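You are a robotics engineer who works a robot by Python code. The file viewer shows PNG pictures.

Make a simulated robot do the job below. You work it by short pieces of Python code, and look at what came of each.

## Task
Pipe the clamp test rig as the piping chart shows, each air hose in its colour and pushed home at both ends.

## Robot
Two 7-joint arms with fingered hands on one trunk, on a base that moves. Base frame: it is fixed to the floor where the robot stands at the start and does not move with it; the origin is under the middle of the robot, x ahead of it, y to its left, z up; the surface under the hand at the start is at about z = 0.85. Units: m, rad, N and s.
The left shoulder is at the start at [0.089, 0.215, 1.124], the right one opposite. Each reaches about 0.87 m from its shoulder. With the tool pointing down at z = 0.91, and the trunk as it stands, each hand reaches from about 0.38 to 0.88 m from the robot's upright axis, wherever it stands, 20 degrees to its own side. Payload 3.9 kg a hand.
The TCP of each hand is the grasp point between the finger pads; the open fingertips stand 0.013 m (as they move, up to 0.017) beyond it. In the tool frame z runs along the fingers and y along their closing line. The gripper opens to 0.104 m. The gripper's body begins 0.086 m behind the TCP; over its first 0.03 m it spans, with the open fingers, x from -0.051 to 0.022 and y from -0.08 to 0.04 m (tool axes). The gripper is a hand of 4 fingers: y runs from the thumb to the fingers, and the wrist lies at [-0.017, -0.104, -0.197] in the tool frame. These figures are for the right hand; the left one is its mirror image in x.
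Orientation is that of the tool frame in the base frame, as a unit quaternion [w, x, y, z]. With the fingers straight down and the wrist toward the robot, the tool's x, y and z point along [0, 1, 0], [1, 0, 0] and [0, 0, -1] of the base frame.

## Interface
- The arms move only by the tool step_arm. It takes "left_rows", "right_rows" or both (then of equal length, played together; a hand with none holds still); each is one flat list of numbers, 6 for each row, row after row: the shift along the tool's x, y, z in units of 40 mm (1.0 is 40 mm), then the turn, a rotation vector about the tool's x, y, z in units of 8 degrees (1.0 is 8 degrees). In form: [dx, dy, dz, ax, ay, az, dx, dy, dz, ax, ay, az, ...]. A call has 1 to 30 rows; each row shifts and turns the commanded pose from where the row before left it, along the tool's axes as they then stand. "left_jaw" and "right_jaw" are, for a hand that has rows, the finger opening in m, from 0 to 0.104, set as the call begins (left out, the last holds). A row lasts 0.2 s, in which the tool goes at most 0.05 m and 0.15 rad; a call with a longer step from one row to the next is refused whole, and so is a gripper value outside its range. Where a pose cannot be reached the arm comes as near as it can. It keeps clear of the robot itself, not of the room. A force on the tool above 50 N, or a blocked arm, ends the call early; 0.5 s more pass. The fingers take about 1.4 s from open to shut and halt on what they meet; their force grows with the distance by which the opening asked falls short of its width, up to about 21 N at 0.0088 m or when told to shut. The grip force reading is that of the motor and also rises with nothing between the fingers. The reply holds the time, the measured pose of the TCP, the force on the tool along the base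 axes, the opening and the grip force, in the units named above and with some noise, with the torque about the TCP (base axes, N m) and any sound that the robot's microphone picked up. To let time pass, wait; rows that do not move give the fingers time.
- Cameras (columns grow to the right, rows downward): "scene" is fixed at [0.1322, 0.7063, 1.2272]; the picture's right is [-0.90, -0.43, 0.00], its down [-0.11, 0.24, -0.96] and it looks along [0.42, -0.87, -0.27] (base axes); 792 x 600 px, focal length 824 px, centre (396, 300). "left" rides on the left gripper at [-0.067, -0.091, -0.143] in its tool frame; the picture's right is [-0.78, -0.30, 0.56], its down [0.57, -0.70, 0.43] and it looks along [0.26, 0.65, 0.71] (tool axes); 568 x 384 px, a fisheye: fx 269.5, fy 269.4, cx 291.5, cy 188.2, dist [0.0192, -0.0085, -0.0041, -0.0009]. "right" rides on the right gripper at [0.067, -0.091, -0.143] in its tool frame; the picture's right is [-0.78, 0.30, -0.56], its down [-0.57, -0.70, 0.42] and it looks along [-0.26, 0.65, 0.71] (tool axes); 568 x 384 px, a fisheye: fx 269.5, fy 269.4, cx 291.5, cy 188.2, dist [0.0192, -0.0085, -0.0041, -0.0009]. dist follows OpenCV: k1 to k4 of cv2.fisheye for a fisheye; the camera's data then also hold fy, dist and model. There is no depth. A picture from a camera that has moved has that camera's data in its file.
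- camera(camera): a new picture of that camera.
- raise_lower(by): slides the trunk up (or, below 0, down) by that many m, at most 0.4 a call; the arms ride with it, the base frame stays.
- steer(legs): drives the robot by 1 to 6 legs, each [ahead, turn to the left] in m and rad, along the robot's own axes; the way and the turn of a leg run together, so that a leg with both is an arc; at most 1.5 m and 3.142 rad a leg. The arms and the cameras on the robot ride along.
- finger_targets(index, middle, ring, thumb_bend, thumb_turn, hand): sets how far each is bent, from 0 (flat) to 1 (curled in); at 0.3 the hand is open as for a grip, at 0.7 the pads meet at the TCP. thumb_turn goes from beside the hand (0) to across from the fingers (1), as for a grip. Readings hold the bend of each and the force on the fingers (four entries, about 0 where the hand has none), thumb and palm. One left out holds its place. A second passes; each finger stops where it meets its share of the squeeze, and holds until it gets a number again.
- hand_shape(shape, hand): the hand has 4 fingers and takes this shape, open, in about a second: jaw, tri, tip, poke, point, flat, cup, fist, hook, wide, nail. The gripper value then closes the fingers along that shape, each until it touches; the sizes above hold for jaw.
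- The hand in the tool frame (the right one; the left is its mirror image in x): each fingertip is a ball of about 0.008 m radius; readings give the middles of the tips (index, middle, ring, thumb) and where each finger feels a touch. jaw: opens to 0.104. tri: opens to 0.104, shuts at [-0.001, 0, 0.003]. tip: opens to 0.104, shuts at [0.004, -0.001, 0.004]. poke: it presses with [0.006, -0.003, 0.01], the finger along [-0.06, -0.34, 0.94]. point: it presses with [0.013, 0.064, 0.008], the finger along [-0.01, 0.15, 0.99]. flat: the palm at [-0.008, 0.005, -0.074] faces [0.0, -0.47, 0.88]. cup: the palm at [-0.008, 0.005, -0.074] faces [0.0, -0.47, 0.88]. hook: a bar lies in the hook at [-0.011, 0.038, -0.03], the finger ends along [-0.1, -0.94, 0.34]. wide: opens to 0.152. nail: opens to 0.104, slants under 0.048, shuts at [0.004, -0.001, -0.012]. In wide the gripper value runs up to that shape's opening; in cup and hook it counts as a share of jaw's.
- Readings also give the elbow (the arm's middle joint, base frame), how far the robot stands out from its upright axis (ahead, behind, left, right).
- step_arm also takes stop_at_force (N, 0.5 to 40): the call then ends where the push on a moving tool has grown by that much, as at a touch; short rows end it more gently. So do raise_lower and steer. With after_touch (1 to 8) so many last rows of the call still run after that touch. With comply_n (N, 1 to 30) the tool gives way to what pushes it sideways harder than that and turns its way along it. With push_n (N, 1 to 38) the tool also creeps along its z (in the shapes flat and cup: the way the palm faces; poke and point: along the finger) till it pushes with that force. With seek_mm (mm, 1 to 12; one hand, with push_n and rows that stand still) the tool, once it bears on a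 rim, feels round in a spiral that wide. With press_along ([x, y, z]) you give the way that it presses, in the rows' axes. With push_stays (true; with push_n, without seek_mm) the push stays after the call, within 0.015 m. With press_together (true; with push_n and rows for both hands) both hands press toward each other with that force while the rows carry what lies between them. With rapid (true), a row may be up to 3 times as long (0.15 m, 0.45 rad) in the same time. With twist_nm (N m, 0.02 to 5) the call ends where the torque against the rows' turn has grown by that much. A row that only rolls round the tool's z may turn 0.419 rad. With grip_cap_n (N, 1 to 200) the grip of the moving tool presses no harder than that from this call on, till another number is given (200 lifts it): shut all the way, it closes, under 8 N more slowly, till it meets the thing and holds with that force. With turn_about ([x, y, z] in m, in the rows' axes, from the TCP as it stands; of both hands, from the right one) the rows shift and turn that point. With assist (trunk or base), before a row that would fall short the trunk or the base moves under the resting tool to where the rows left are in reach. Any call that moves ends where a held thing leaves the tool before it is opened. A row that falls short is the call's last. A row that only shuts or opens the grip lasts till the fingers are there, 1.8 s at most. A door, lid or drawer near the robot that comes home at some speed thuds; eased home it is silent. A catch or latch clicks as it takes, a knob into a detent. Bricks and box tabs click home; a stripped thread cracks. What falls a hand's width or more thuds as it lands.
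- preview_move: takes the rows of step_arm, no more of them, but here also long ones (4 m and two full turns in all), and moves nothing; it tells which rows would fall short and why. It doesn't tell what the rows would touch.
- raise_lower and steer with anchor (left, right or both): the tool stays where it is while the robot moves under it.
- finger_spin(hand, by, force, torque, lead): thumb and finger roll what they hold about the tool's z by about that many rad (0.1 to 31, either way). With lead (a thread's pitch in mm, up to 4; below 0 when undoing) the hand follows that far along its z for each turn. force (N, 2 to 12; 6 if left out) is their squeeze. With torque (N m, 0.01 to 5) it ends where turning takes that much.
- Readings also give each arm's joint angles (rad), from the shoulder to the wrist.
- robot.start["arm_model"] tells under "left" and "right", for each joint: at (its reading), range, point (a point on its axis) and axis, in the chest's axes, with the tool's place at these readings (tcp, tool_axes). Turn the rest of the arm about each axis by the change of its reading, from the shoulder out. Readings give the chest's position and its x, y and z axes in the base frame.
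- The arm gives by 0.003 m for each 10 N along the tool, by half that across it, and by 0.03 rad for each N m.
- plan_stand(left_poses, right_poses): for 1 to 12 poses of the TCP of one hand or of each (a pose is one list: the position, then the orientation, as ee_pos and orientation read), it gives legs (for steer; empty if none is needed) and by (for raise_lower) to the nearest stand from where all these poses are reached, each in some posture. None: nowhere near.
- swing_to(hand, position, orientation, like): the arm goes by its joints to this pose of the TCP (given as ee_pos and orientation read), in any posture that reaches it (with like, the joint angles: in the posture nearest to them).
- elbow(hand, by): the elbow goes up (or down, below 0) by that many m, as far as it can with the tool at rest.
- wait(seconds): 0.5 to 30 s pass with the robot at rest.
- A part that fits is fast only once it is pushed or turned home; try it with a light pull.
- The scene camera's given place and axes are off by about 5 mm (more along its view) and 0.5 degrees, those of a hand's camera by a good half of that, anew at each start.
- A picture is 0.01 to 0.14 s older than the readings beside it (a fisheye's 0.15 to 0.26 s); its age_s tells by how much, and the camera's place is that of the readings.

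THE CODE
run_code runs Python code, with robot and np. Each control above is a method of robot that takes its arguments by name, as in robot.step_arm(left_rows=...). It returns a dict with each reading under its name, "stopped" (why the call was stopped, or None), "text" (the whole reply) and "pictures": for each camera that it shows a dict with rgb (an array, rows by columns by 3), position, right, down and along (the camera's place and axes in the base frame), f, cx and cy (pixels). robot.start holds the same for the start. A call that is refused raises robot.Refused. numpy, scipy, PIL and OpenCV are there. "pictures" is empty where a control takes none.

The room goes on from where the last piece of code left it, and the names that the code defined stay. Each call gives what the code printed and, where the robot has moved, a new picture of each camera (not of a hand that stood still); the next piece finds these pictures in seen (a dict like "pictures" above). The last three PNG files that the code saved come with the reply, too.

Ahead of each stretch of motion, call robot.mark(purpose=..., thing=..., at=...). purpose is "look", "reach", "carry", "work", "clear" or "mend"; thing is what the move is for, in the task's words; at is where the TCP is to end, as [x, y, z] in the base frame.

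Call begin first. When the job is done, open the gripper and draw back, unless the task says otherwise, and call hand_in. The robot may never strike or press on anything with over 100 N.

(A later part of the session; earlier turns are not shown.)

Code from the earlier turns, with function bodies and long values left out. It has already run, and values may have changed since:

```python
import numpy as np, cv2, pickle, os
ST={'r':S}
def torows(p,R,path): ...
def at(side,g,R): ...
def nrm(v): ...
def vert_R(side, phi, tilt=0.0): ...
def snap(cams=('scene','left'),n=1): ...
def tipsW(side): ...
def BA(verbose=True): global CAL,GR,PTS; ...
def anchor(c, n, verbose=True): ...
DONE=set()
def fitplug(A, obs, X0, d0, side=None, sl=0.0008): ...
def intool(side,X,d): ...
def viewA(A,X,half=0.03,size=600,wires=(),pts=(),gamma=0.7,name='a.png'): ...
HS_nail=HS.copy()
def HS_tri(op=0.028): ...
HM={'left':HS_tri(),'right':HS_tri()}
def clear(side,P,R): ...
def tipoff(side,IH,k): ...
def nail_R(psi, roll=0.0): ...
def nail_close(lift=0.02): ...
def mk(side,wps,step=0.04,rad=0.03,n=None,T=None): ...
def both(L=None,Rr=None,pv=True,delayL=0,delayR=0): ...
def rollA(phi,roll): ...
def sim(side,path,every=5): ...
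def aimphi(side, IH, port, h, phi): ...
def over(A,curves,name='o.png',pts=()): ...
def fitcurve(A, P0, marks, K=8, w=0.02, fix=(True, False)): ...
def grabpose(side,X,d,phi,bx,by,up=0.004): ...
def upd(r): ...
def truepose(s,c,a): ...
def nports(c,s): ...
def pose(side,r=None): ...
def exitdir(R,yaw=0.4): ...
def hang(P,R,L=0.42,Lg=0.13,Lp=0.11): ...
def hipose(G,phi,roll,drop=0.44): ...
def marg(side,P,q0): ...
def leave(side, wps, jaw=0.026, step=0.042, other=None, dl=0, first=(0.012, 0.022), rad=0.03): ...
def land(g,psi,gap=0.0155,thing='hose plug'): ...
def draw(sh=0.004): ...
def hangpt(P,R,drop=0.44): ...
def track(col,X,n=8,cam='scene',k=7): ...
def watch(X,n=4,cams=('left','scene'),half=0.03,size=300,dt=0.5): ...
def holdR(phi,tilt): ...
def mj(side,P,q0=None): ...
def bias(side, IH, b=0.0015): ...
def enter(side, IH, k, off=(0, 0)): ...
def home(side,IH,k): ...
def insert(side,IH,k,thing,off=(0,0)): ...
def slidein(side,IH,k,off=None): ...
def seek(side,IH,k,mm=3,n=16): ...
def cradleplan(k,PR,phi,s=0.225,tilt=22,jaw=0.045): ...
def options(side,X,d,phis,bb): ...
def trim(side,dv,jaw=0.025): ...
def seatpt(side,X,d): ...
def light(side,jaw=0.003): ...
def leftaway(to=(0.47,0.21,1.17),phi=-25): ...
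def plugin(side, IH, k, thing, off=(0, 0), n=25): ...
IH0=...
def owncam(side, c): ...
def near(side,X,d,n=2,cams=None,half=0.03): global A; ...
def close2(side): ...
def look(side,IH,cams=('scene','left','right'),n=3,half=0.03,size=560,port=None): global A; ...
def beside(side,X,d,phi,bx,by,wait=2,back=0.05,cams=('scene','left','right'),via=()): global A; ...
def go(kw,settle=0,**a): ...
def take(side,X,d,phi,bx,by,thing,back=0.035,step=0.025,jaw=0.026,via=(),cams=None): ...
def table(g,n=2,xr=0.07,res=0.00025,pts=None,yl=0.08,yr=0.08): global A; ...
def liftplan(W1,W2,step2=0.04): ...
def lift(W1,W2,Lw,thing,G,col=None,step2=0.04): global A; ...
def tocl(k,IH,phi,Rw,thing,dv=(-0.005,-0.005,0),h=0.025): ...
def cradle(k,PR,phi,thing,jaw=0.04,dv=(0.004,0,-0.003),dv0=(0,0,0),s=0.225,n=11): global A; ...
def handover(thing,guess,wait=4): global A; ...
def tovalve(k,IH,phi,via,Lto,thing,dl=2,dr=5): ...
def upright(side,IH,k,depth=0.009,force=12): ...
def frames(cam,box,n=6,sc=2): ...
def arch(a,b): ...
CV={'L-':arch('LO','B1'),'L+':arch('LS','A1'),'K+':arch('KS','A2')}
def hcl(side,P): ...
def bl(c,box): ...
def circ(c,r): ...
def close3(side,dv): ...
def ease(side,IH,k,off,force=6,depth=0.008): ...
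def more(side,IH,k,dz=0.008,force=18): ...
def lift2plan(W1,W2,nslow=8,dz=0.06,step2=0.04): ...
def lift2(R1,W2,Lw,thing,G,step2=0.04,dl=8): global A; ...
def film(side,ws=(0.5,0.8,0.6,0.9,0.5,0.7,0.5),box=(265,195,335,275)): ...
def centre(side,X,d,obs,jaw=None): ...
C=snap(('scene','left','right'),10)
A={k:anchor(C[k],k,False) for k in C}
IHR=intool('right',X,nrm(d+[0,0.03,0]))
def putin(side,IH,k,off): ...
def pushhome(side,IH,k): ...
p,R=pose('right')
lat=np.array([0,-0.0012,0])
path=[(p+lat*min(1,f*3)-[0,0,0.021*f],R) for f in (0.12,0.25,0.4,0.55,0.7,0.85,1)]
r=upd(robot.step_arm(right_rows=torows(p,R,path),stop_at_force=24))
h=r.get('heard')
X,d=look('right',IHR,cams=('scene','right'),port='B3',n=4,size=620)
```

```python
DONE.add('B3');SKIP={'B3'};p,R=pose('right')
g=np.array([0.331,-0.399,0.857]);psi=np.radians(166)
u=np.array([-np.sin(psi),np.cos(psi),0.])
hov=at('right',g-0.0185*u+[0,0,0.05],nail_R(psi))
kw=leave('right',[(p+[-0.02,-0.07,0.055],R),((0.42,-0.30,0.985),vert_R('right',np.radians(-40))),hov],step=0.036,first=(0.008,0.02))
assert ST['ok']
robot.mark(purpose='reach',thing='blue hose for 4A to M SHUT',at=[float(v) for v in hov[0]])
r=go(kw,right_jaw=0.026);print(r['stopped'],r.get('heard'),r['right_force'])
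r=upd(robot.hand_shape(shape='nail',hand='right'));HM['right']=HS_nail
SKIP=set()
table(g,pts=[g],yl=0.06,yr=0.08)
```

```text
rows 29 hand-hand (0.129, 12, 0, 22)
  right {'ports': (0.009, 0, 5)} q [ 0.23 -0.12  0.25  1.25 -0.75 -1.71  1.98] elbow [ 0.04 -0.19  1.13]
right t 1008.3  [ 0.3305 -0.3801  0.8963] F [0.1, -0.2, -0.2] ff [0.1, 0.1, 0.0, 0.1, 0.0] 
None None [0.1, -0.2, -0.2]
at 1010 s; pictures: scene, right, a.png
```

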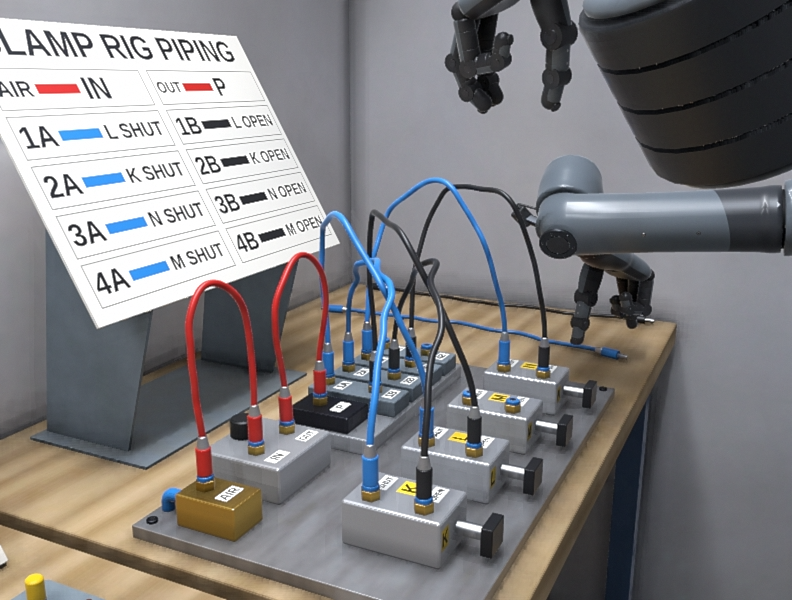

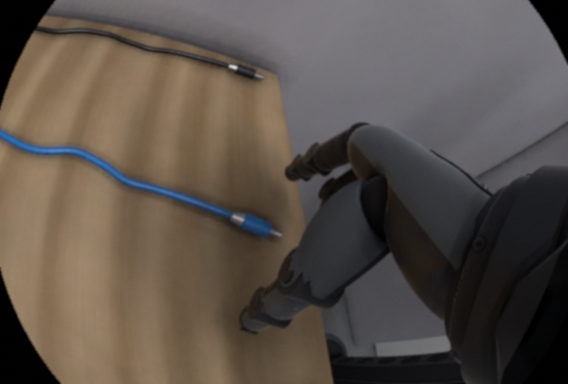

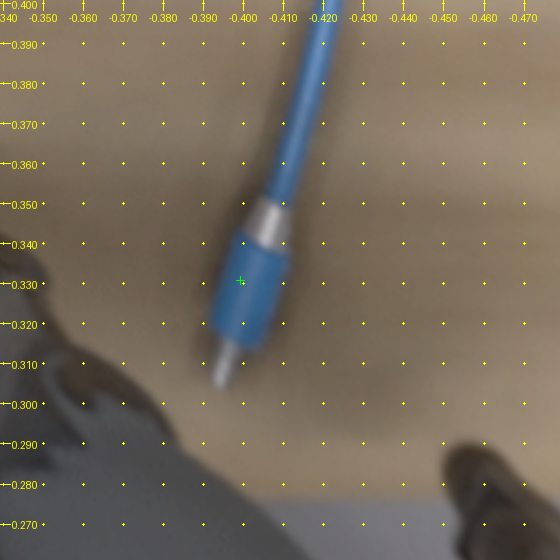

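```python
g=np.array([0.3285,-0.4015,0.857]);psi=np.radians(164)
land(g,psi,gap=0.031,thing='fourth blue hose, near plug')
draw(0.0)
table(g,pts=tipsW('right')[[0,3]],xr=0.05,yl=0.07,yr=0.07)
```

```text
land None [[ 0.3173 -0.4323  0.8587]
 [ 0.3449 -0.3699  0.8607]] [0.0, 0.2, 0.8] [0.0, 0.0, 0.1, 0.0, 0.1, 0.0]
draw stopped in row 7 ( 0.0186 [[ 0.3257 -0.4161  0.8575]
 [ 0.3365 -0.383   0.859 ]] [0.0, 0.1, 0.9]
at 1015 s; pictures: scene, right, a.png
```

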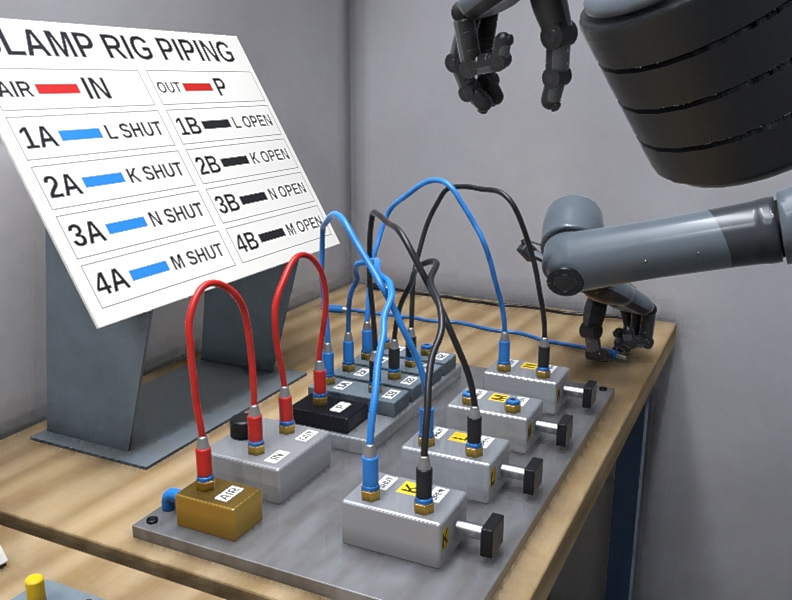

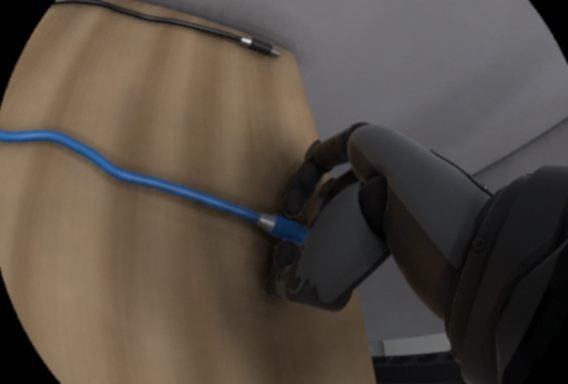

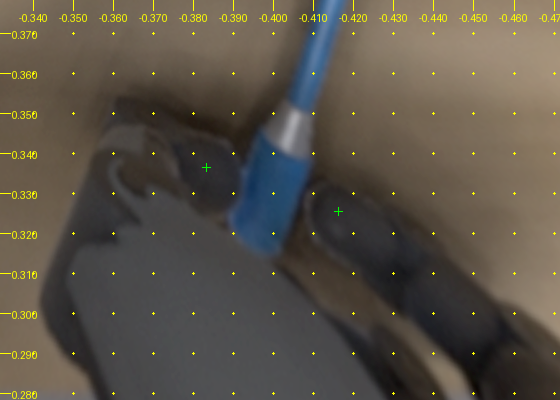

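```python
r=nail_close()
assert r['right_finger forces'][0]>2.5
C=snap(('scene','left'),2);A={k:anchor(C[k],k,False) for k in C}
CV['N-']=arch('NO','B3')
over(A,[CV['N-'],CV['N+']])
SKIP={'MS'};G=np.array([0.315,-0.075,0.99]);PH=hipose(G,52,20);HM['left']=HS_tri(0.028)
for phi in (-20,-5,10,25):
    Pg,Rg,ring=grabpose('left',G+[0.008,0.012,0],np.array([0,0,-1.]),phi,26,8);pre=(Pg+0.06*nrm(ring*[1,1,0])+[0,0,0.01],Rg)
    Pi=aimphi('left',IH0['left'],PTS['MS'],-0.014,phi)
    print(phi,mj('left',pre),mj('left',(Pg,Rg)),mj('left',Pi),{k:v for k,v in clear('left',*Pi).items() if v[0]<0.02},hcl('left',pre),hcl('left',Pi))
```

```text
shut [4.6, 0.0, 0.0, 0.1, 4.3, 0.0] [-0.7, -0.9, 3.3] [[ 0.3274 -0.4127  0.8567]
 [ 0.3346 -0.3863  0.8588]]
lift None [3.2, 0.0, 0.0, 0.0, 3.2, 0.0] 0.009 [0.0084, 0.0099, -0.0117] [0.0002, -0.0126, -0.0145]
-20 (0.47, 4) (0.53, 4) (0.89, 4) {'blocks': (0.014, 12), 'ports': (0.009, 12)} {'L-': 0.015, 'L+': 0.028, 'K+': 0.072, 'K-': 0.009, 'N+': 0.099, 'N-': 0.118} {'L-': 0.034, 'L+': 0.032, 'K+': 0.074, 'K-': 0.027, 'N+': 0.072, 'N-': 0.094}
-5 (0.43, 4) (0.54, 4) (0.84, 2) {'blocks': (0.014, 12), 'ports': (0.006, 12)} {'L-': 0.029, 'L+': 0.043, 'K+': 0.097, 'K-': 0.035, 'N+': 0.115, 'N-': 0.127} {'L-': 0.046, 'L+': 0.042, 'K+': 0.083, 'K-': 0.036, 'N+': 0.072, 'N-': 0.096}
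10 (0.43, 4) (0.58, 4) (0.75, 2) {'blocks': (0.014, 12), 'ports': (0.007, 12)} {'L-': 0.046, 'L+': 0.059, 'K+': 0.113, 'K-': 0.055, 'N+': 0.128, 'N-': 0.133} {'L-': 0.055, 'L+': 0.045, 'K+': 0.093, 'K-': 0.04, 'N+': 0.073, 'N-': 0.067}
25 (0.46, 4) (0.62, 6) (0.58, 6) {'blocks': (0.014, 12), 'ports': (0.011, 12)} {'L-': 0.062, 'L+': 0.08, 'K+': 0.133, 'K-': 0.075, 'N+': 0.14, 'N-': 0.137} {'L-': 0.058, 'L+': 0.053, 'K+': 0.101, 'K-': 0.045, 'N+': 0.071, 'N-': 0.037}
at 1020 s; pictures: scene, right, o.png
```

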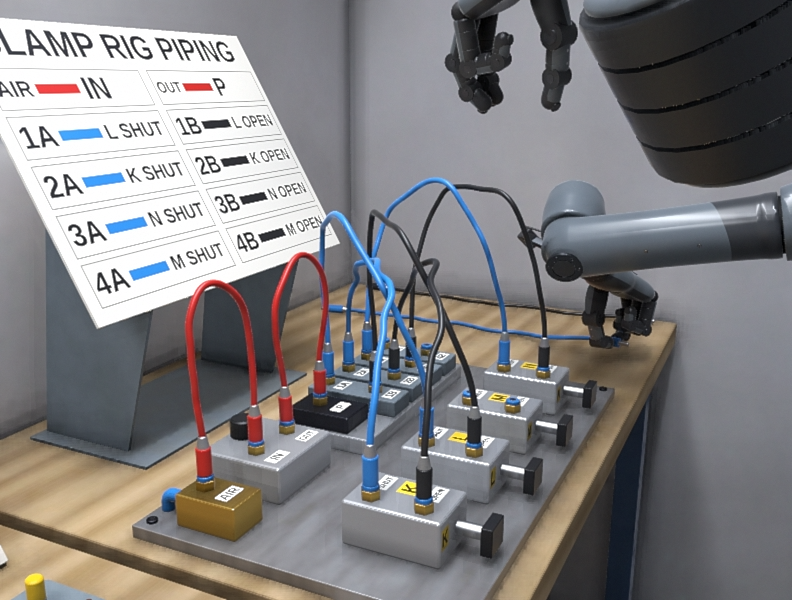

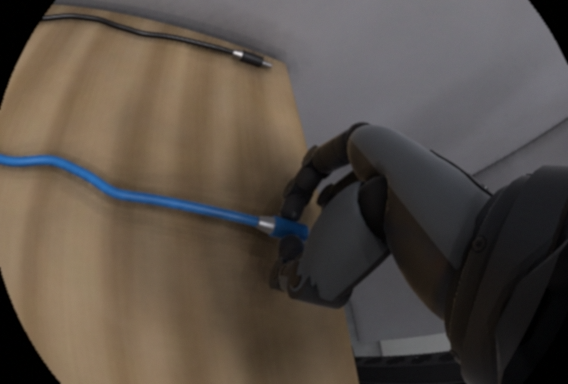

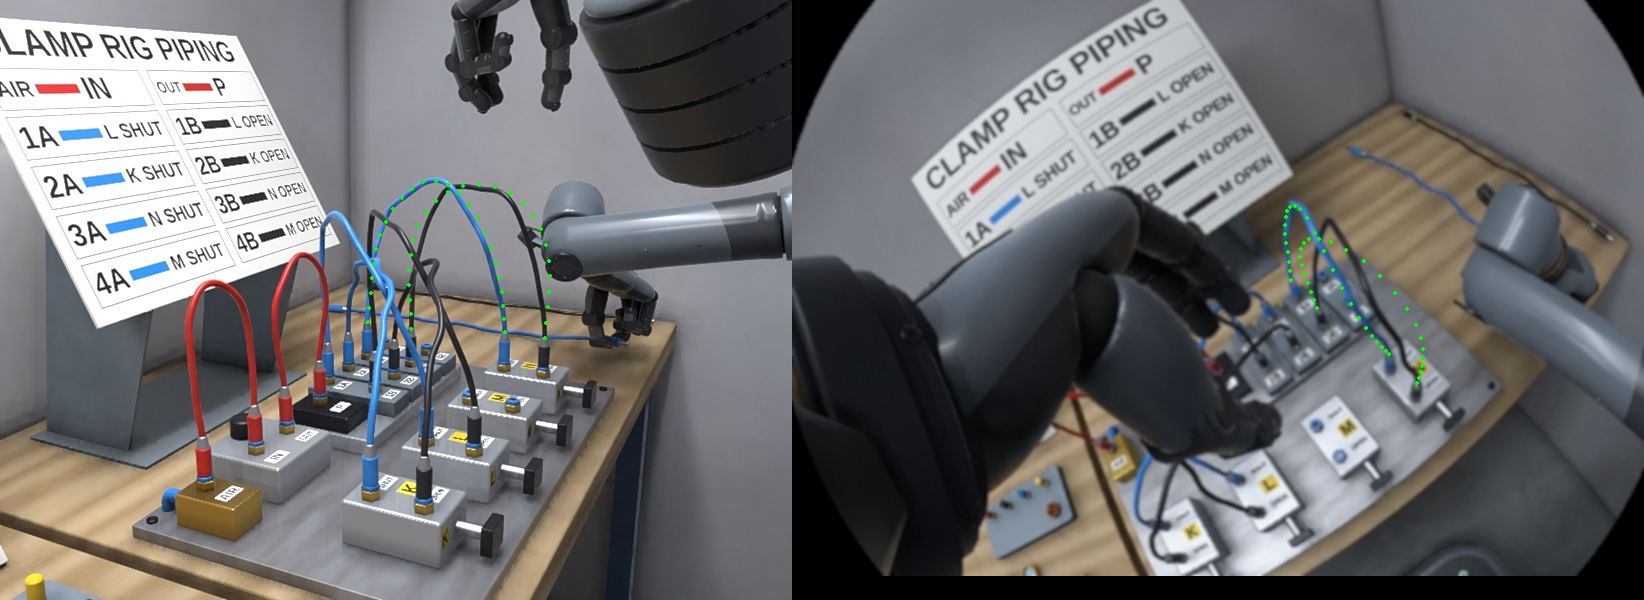

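```python
CV['N-']=fitcurve(A,CV['N-'],{'scene':np.array([(544,320),(537,265),(519,212),(500,193),(470,186),(450,188),(430,212),(415,260)]),'left':np.array([(408,240),(390,210),(372,170),(358,148),(351,170),(350,190)])},fix=(True,True))[0];print(np.round(CV['N-'][::2],3).tolist())
G=np.array([0.305,-0.075,0.99]);PH=hipose(G,52,20)
W1=[((0.425,-0.42,0.98),rollA(-90,0)),((0.52,-0.45,1.12),rollA(-78,6)),((0.60,-0.47,1.265),rollA(-70,12))]
W2=[hipose((0.63,-0.39,0.96),-50,12),hipose((0.50,-0.33,0.99),-8,14),hipose((0.35,-0.26,0.99),30,18),hipose((0.29,-0.17,0.99),46,20),PH]
HM['right']=HS_nail;R1=lift2plan(W1,W2,step2=0.042)
Pg,Rg,ring=grabpose('left',G+[0.016,0.012,0],np.array([0,0,-1.]),10,27,8);pre=(Pg+0.06*nrm(ring*[1,1,0])+[0,0,0.01],Rg)
Lw=[((0.325,-0.01,1.11),vert_R('left',np.radians(3),np.radians(22))),pre];SKIP=set()
L_=mk('left',Lw,step=0.028,rad=0.04);sim('left',L_);print([min(hcl('left',a).values()) for a in L_]);kw=both(L_,R1,delayL=8)
```

```text
[[0.357, -0.149, 0.947], [0.358, -0.141, 0.982], [0.361, -0.134, 1.016], [0.368, -0.128, 1.05], [0.382, -0.127, 1.081], [0.408, -0.131, 1.105], [0.441, -0.139, 1.113], [0.473, -0.147, 1.104], [0.497, -0.15, 1.079], [0.509, -0.148, 1.046], [0.512, -0.144, 1.011], [0.511, -0.137, 0.977], [0.509, -0.128, 0.943]]
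  n 21 margin 0.25 row 0 joint 6 end q [ 1.08  0.58 -0.21  0.96 -0.16 -1.69  1.12] elbow [ 0.23 -0.32  1.33]
  n 47 margin 0.03 row 39 joint 6 end q [ 0.79  0.35  0.11  2.23  1.06 -1.89  0.06] elbow [ 0.19 -0.29  1.24]
rows 21 26 elbow y -0.383 wrist y -0.421 wall 0.11
[[0.676, -0.41, 0.897], [0.659, -0.4, 0.919], [0.612, -0.375, 0.956], [0.546, -0.344, 0.979], [0.469, -0.31, 0.989], [0.387, -0.267, 0.991], [0.323, -0.197, 0.99], [0.302, -0.115, 0.99], [0.305, -0.077, 0.99]]
  n 10 margin 0.17 row 2 joint 4 end q [ 0.13  0.67 -1.13  2.09 -0.41 -1.03  1.78] elbow [0.   0.38 1.16]
[0.121, 0.109, 0.096, 0.081, 0.066, 0.057, 0.049, 0.048, 0.049, 0.047]
rows 21 hand-hand (0.227, 4, 1, 20)
  left {} q [ 0.13  0.67 -1.13  2.09 -0.41 -1.03  1.78] elbow [0.   0.38 1.16]
  right {} q [ 1.08  0.58 -0.21  0.96 -0.16 -1.69  1.12] elbow [ 0.23 -0.32  1.33]
at 1022 s; pictures: scene
```

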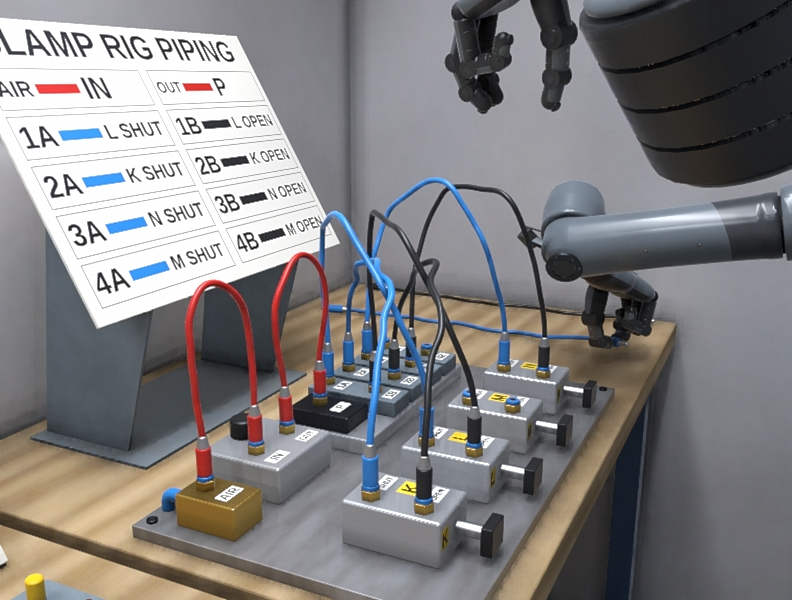

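```python
PH=hipose(G,52,24)
W2=[hipose((0.63,-0.39,0.96),-50,13),hipose((0.50,-0.33,0.99),-8,18),hipose((0.35,-0.26,0.99),30,24),hipose((0.29,-0.17,0.99),46,25),PH]
R1=lift2plan(W1,W2,step2=0.04)
lift2(R1,W2,Lw,'fourth blue hose',G,step2=0.04)
```

```text
n 21 margin 0.25 row 0 joint 6 end q [ 1.08  0.58 -0.21  0.96 -0.16 -1.69  1.12] elbow [ 0.23 -0.32  1.33]
  n 48 margin 0.11 row 40 joint 6 end q [ 0.75  0.36  0.12  2.27  1.07 -1.81  0.06] elbow [ 0.18 -0.3   1.23]
rows 21 27 elbow y -0.386 wrist y -0.423 wall 0.111
[[0.676, -0.41, 0.897], [0.66, -0.401, 0.919], [0.615, -0.377, 0.955], [0.553, -0.347, 0.978], [0.482, -0.316, 0.988], [0.404, -0.279, 0.991], [0.335, -0.22, 0.99], [0.304, -0.136, 0.99], [0.304, -0.084, 0.99]]
rows 21 hand-hand (0.227, 4, 1, 20)
  left {} q [ 0.13  0.67 -1.13  2.09 -0.41 -1.03  1.78] elbow [0.   0.38 1.16]
  right {} q [ 1.08  0.58 -0.21  0.96 -0.16 -1.69  1.12] elbow [ 0.23 -0.32  1.33]
left t 1026.6  [ 0.3091 -0.0022  1.0057] F [-0.4, -0.2, 0.4] ff [0.1, 0.1, 0.2, 0.0, 0.0] 
right t 1026.6  [ 0.5978 -0.4718  1.323 ] F [0.4, -0.4, -0.2] ff [6.4, 0.0, 0.0, 0.0, 6.6] 
rows 27 hand-hand (0.22, 26, 22, 23)
  right {} q [ 0.76  0.33  0.13  2.26  1.05 -1.83  0.05] elbow [ 0.18 -0.29  1.23]
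right t 1033.7  [ 0.3951 -0.1059  1.4231] F [-1.0, -0.1, -0.5] ff [5.7, 0.0, 0.0, 0.0, 6.3] 
[0.714, 0.574, 0.054, 2.278, 1.201, -1.628, 0.133]
scene box 523 285 scale 7.692
left box 326 173 scale 5.769
at 1039 s; pictures: scene, right, left, a.png
```

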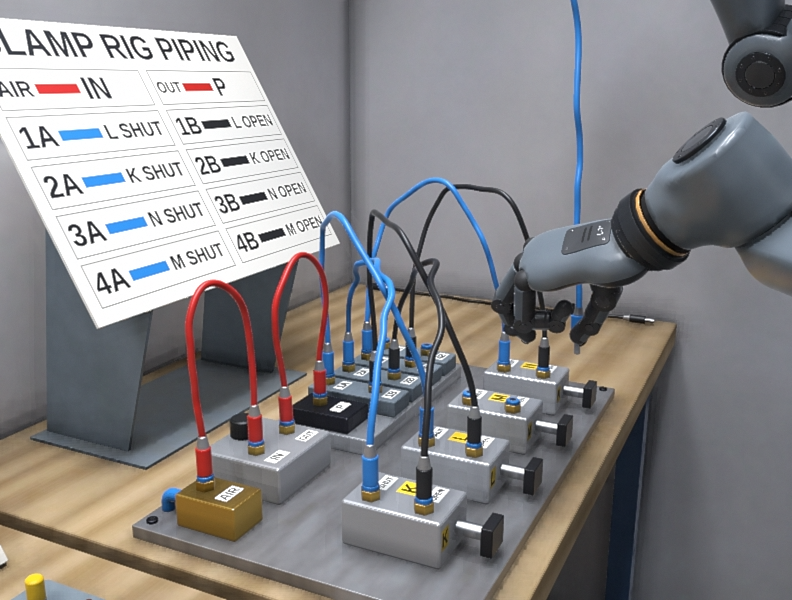

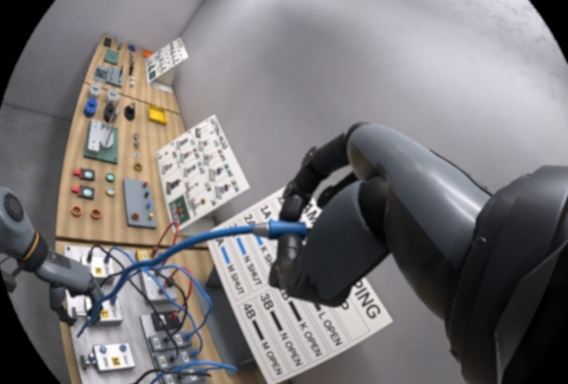

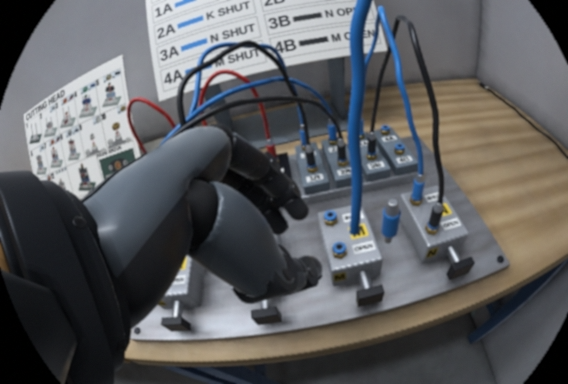

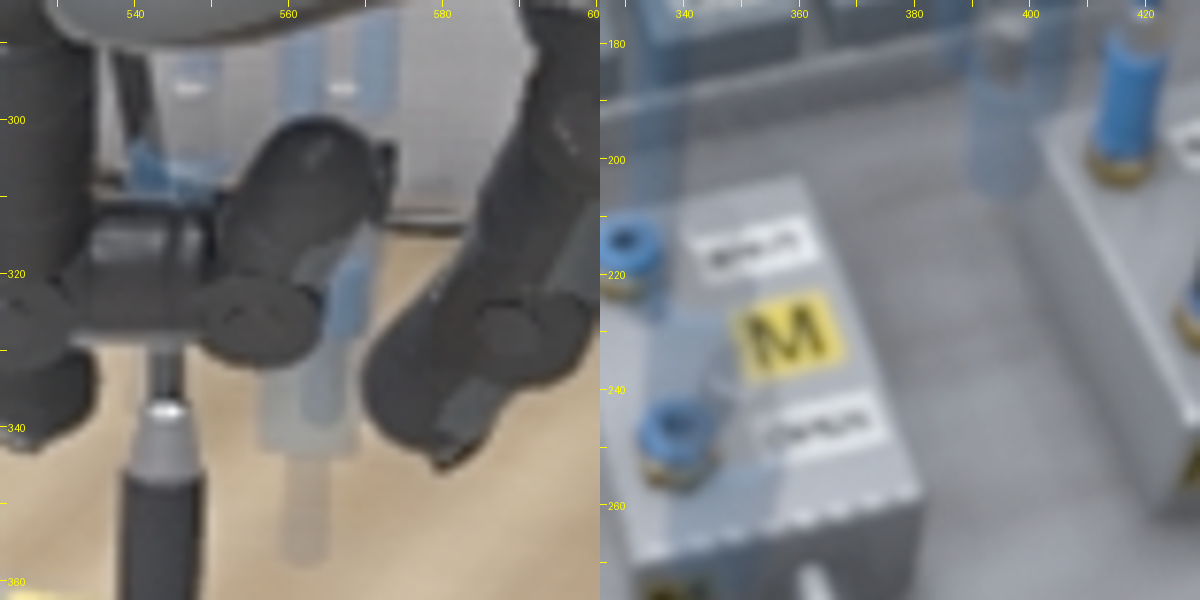

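```python
upd(robot.wait(seconds=30))
film('left',box=(345,185,415,265))
C=snap(('scene','left','right'),3);A={k:anchor(C[k],k,False) for k in C};viewA(A,G+[0.012,0.01,0],0.04,600)
```

```text
1072.9 1073.7 1074.3 1075.7 1076.5 1077.2 1077.7 scene box 523 285 scale 7.692
left box 327 172 scale 5.769
right box 71 334 scale 15.789
at 1078 s; pictures: scene, b.png, a.png
```

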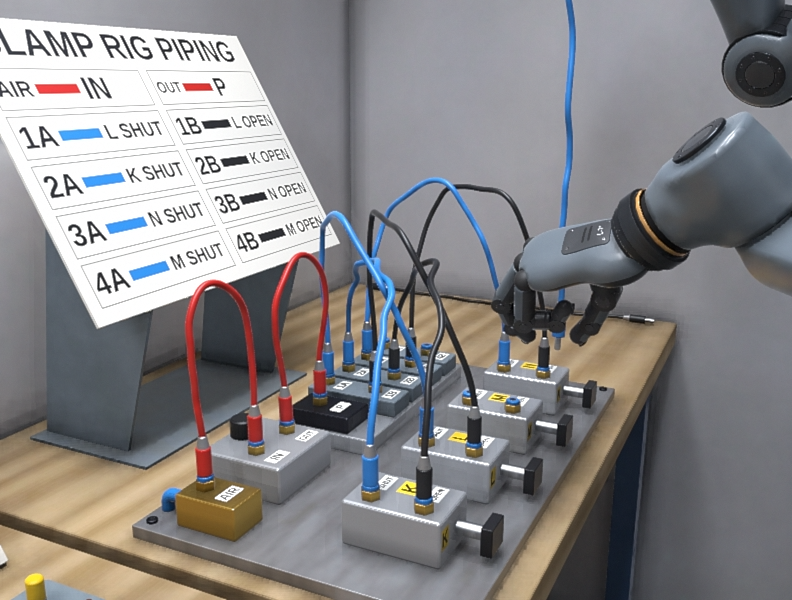

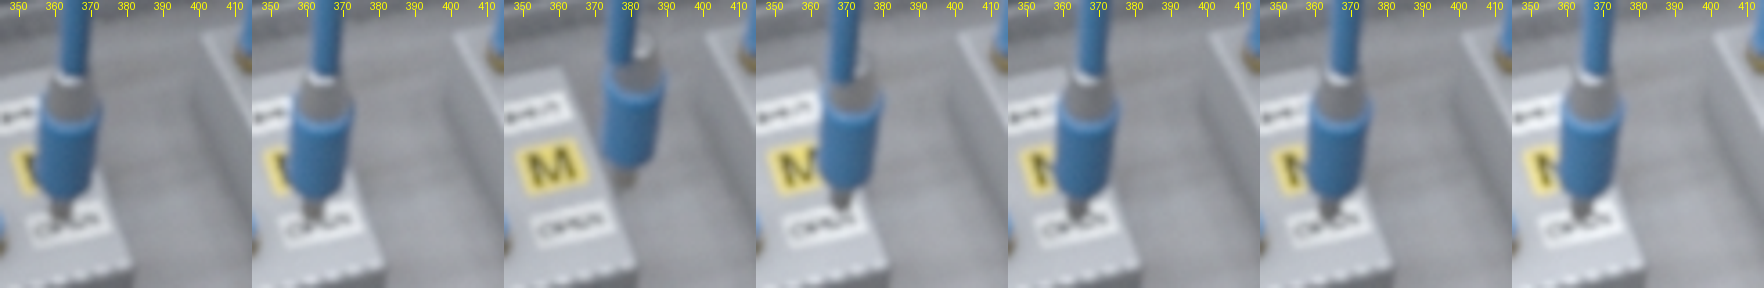

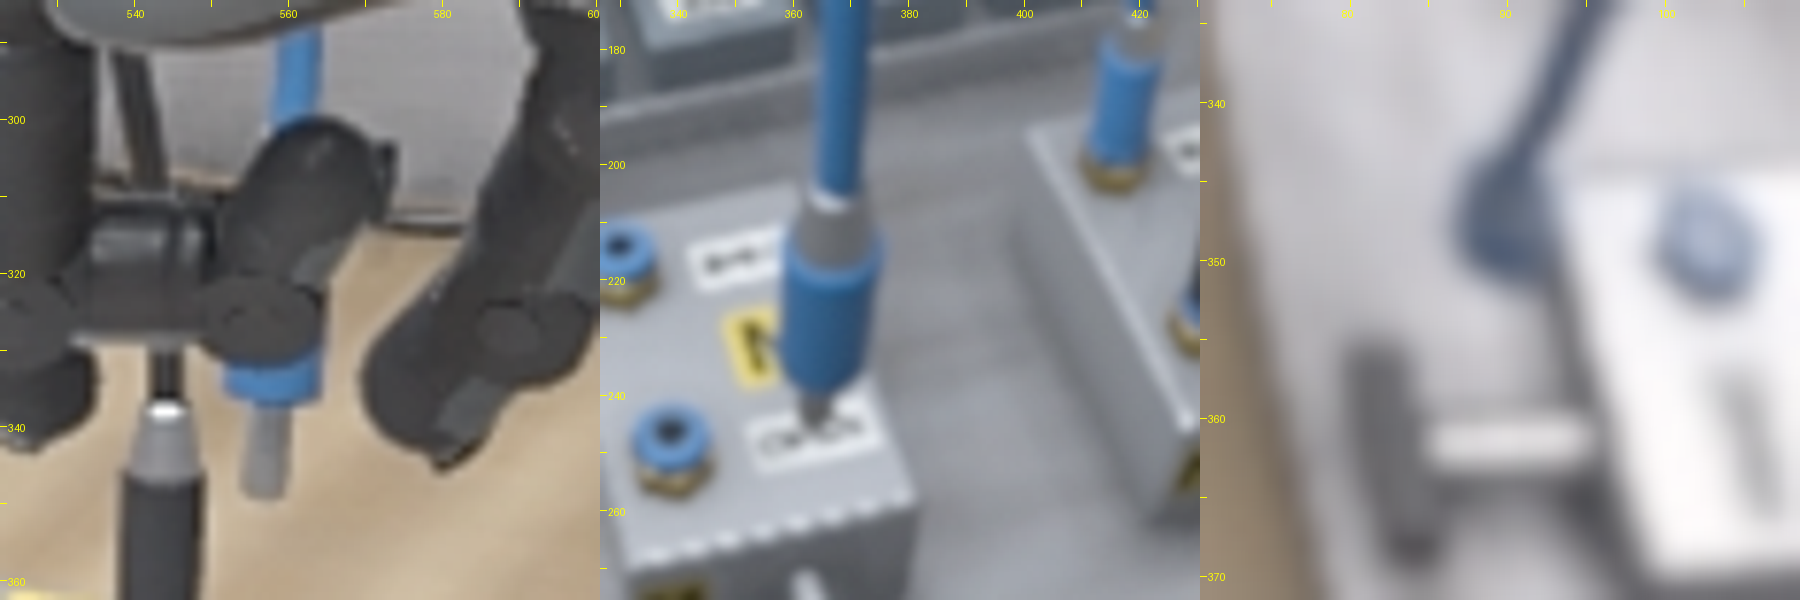

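```python
upd(robot.wait(seconds=25))
film('left',ws=(0.5,1.3,1.6,1.9,1.5,1.7,1.5),box=(345,185,415,265))
C=snap(('scene','left','right'),3);A={k:anchor(C[k],k,False) for k in C};viewA(A,G+[0.012,0.01,0],0.04,600)
```

```text
1103.2 1104.5 1106.1 1108.0 1109.5 1111.2 1113.2 scene box 523 285 scale 7.692
left box 327 172 scale 5.769
right box 71 334 scale 15.789
at 1113 s; pictures: scene, b.png, a.png
```

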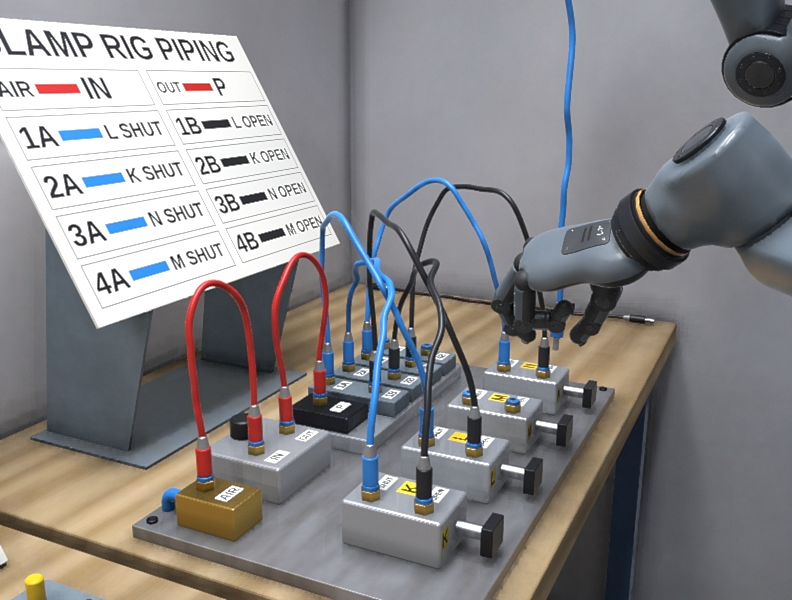

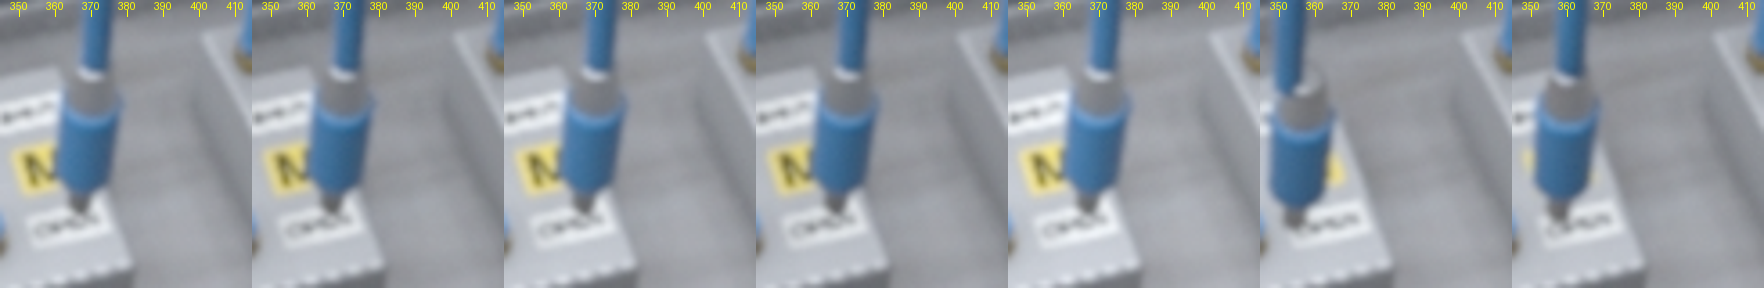

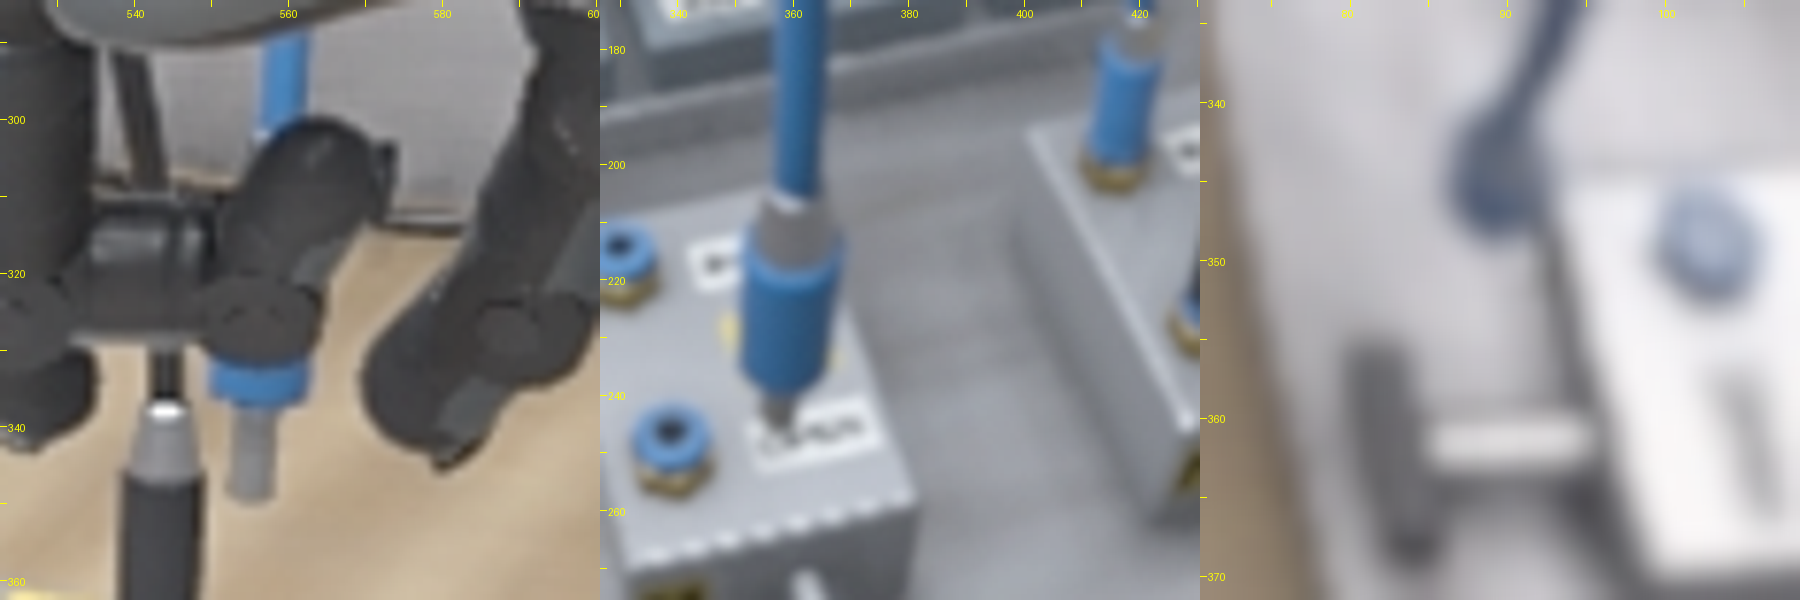

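```python
X,d=fitplug(A,[('scene','front',(556.3,336.3),.5),('scene','tip',(555,349.3),.6),('left','top',(360.5,206),.7),('left','rear',(360,214),.7),('left','front',(358.3,233.7),.7),('left','tip',(357.3,243.5),.8),('right','mid',(89.7,344.8),.8)],G,[0,0,-1])
take('left',X+[0,-0.003,0],d,10,27,8,'fourth blue hose, hanging plug',back=0.025)
```

```text
res [ 0.   0.2 -0.3 -0.3  0.1 -1.  -0.2  0.9 -0.   0.5  0.2 -0.5 -0.7  0.   0.1 -0.1]
centre [ 0.318  -0.0496  0.9945] dir [ 0.048  0.032 -0.998] tip [ 0.3193 -0.0488  0.9695]
rows 3 hand-hand (0.241, 2, 22, 23)
  left {} q [ 0.18  0.5  -1.19  1.95 -0.51 -1.09  1.79] elbow [0.01 0.33 1.14]
left t 1114.7  [ 0.316  -0.0493  1.0006] F [-0.8, -0.8, -0.1] ff [0.1, 0.0, 0.0, 0.0, 0.0] 
off [2.  1.9 0.8]
scene {'tip': (555.6, 348.3), 'front': (557.1, 335.6), 'rear': (559.9, 311.9), 'top': (561.1, 301.9)}
left {'tip': (305.4, 260.7), 'front': (302.8, 251.5), 'rear': (297.2, 231.6), 'top': (294.6, 222.1)}
scene box 528 293 scale 10.0
left box 257 199 scale 6.977
centre [-0.6  0.2  7.2] at tips [-2.3  0.7  4. ] dir [ 0.45 -0.13  0.88]
at 1115 s; pictures: scene, left, a.png
```

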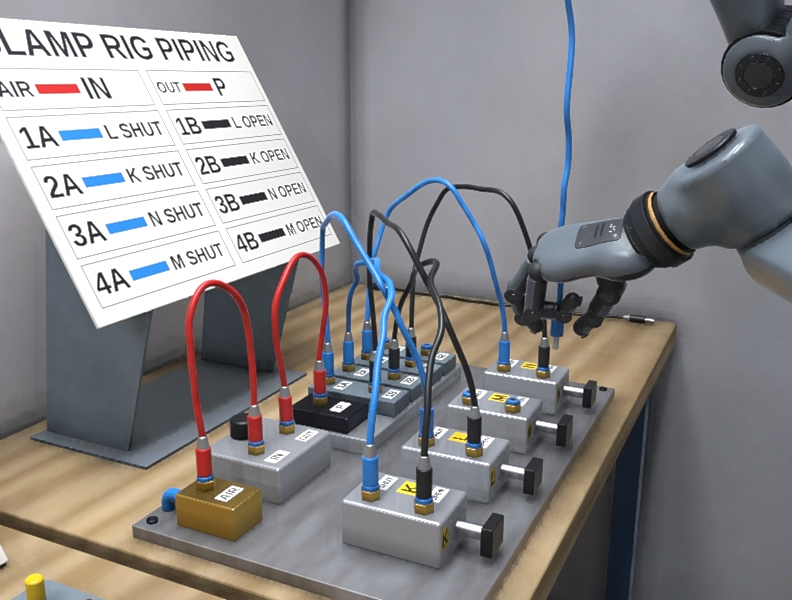

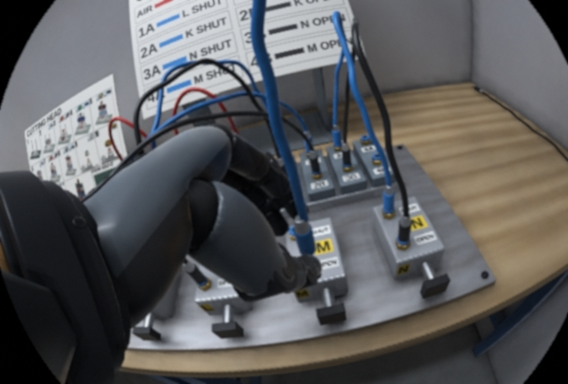

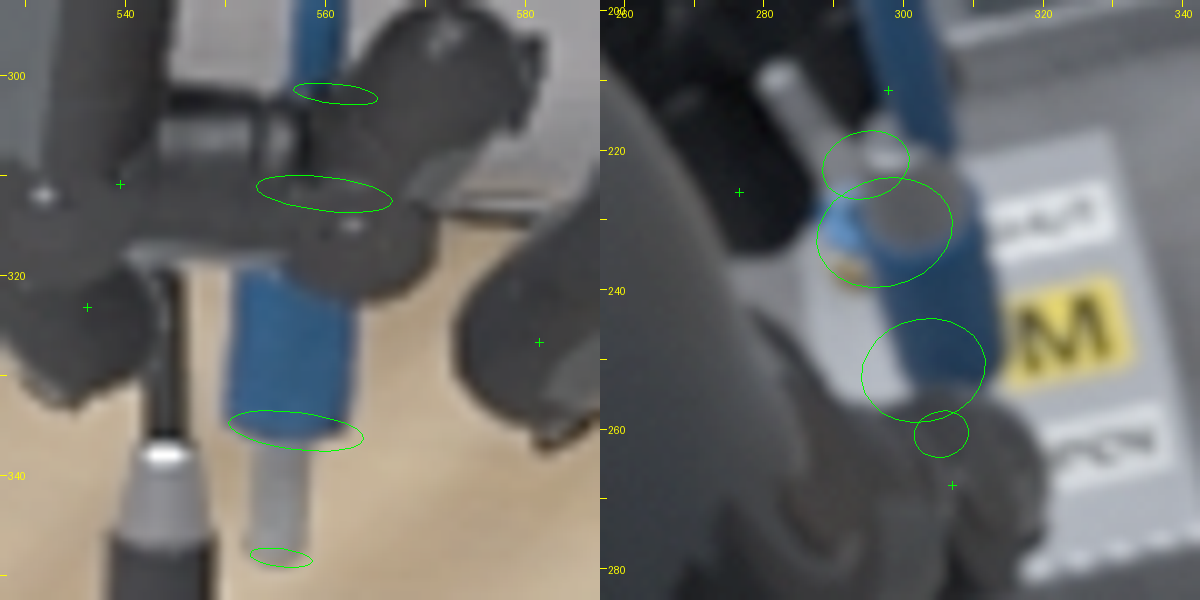

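```python
X,d=centre('left',X,d,[('scene','tip',(555,348.2),.5),('scene','front',(556.2,335.2),.5),('left','rear',(302,229.5),.6),('left','front',(306.7,249),.7),('left','top',(299.3,220.3),.8)])
```

```text
res [-0.5 -0.5  0.1  0.2 -0.2  0.1  0.3  0.7  0.2 -0.4 -0.  -0. ]
centre [ 0.3197 -0.0557  0.9936] dir [ 0.048  0.035 -0.998] tip [ 0.3209 -0.0548  0.9687]
centre [-3.2  1.1  9.5] at tips [-6.1  1.9  4. ] dir [ 0.45 -0.13  0.88]
trim [-3.1 -1.4  3.8]
scene {'tip': (554.8, 348.0), 'front': (556.3, 335.3), 'rear': (559.0, 311.7), 'top': (560.2, 301.7)}
left {'tip': (302.6, 257.9), 'front': (299.9, 248.5), 'rear': (294.2, 228.4), 'top': (291.5, 218.7)}
scene box 527 293 scale 10.0
left box 254 195 scale 6.977
centre [-0.   2.8  5.8] at tips [-0.9  3.1  4. ] dir [ 0.45 -0.13  0.88]
at 1116 s; pictures: scene, left, a.png
```

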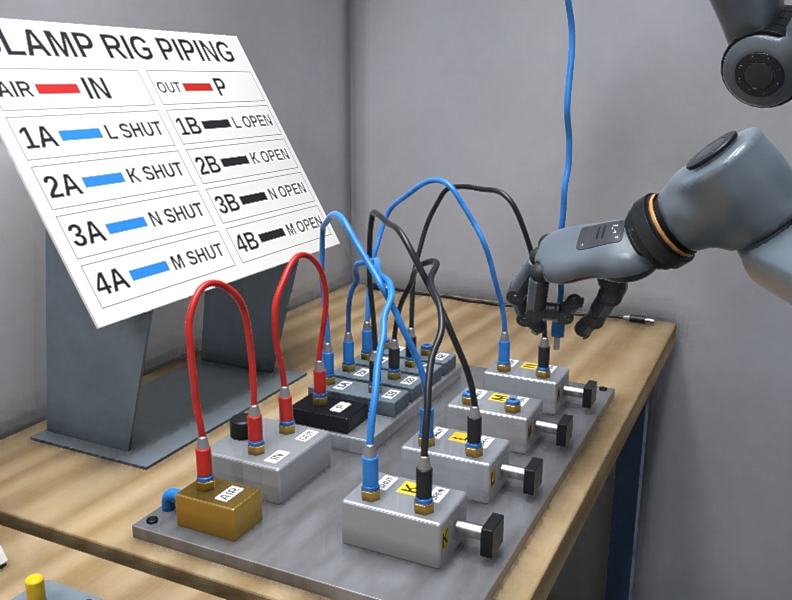

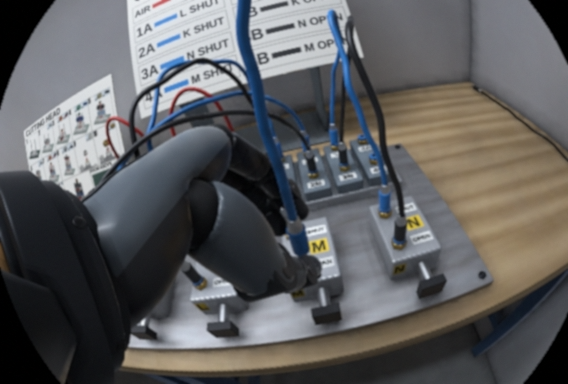

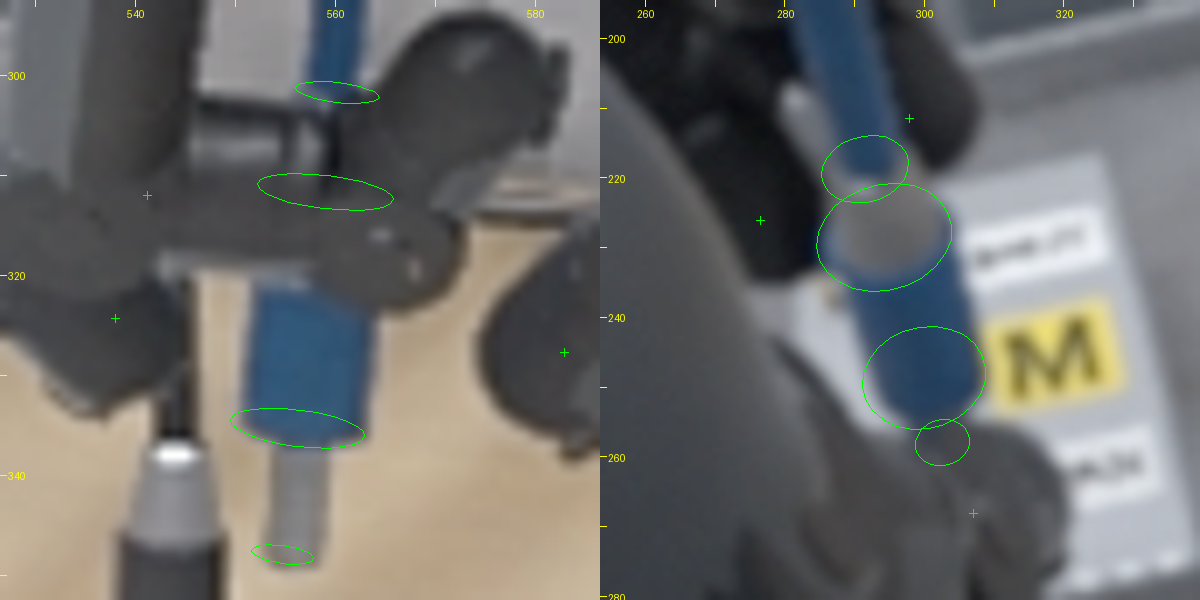

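```python
print(close2('left'));near('left',X,d,n=3)
```

```text
light t 1117.9 0.0085 [2.0, 1.1, 0.1, 0.0, 2.9, 0.0] [[-0.0075, 0.0132, 0.0032], [0.0107, 0.0086, 0.0028], [0.0299, -0.0073, -0.0562], [0.0008, -0.0116, 0.0022]]
t 1118.7 grip [7.1, 5.2, 0.0, 0.1, 12.0, 0.0] [[-0.0079, 0.0113, 0.0035], [0.0115, 0.0077, 0.0027], [0.0297, -0.0061, -0.0628], [-0.0006, -0.011, 0.0022]]
True
scene {'tip': (554.8, 348.0), 'front': (556.3, 335.3), 'rear': (559.0, 311.7), 'top': (560.2, 301.7)}
left {'tip': (302.7, 257.9), 'front': (300.0, 248.5), 'rear': (294.3, 228.4), 'top': (291.6, 218.7)}
scene box 527 293 scale 10.0
left box 254 195 scale 6.977
centre [-0.1  2.8  5.8] at tips [-1.  3.  4.] dir [ 0.45 -0.13  0.88]
at 1119 s; pictures: scene, left, a.png
```

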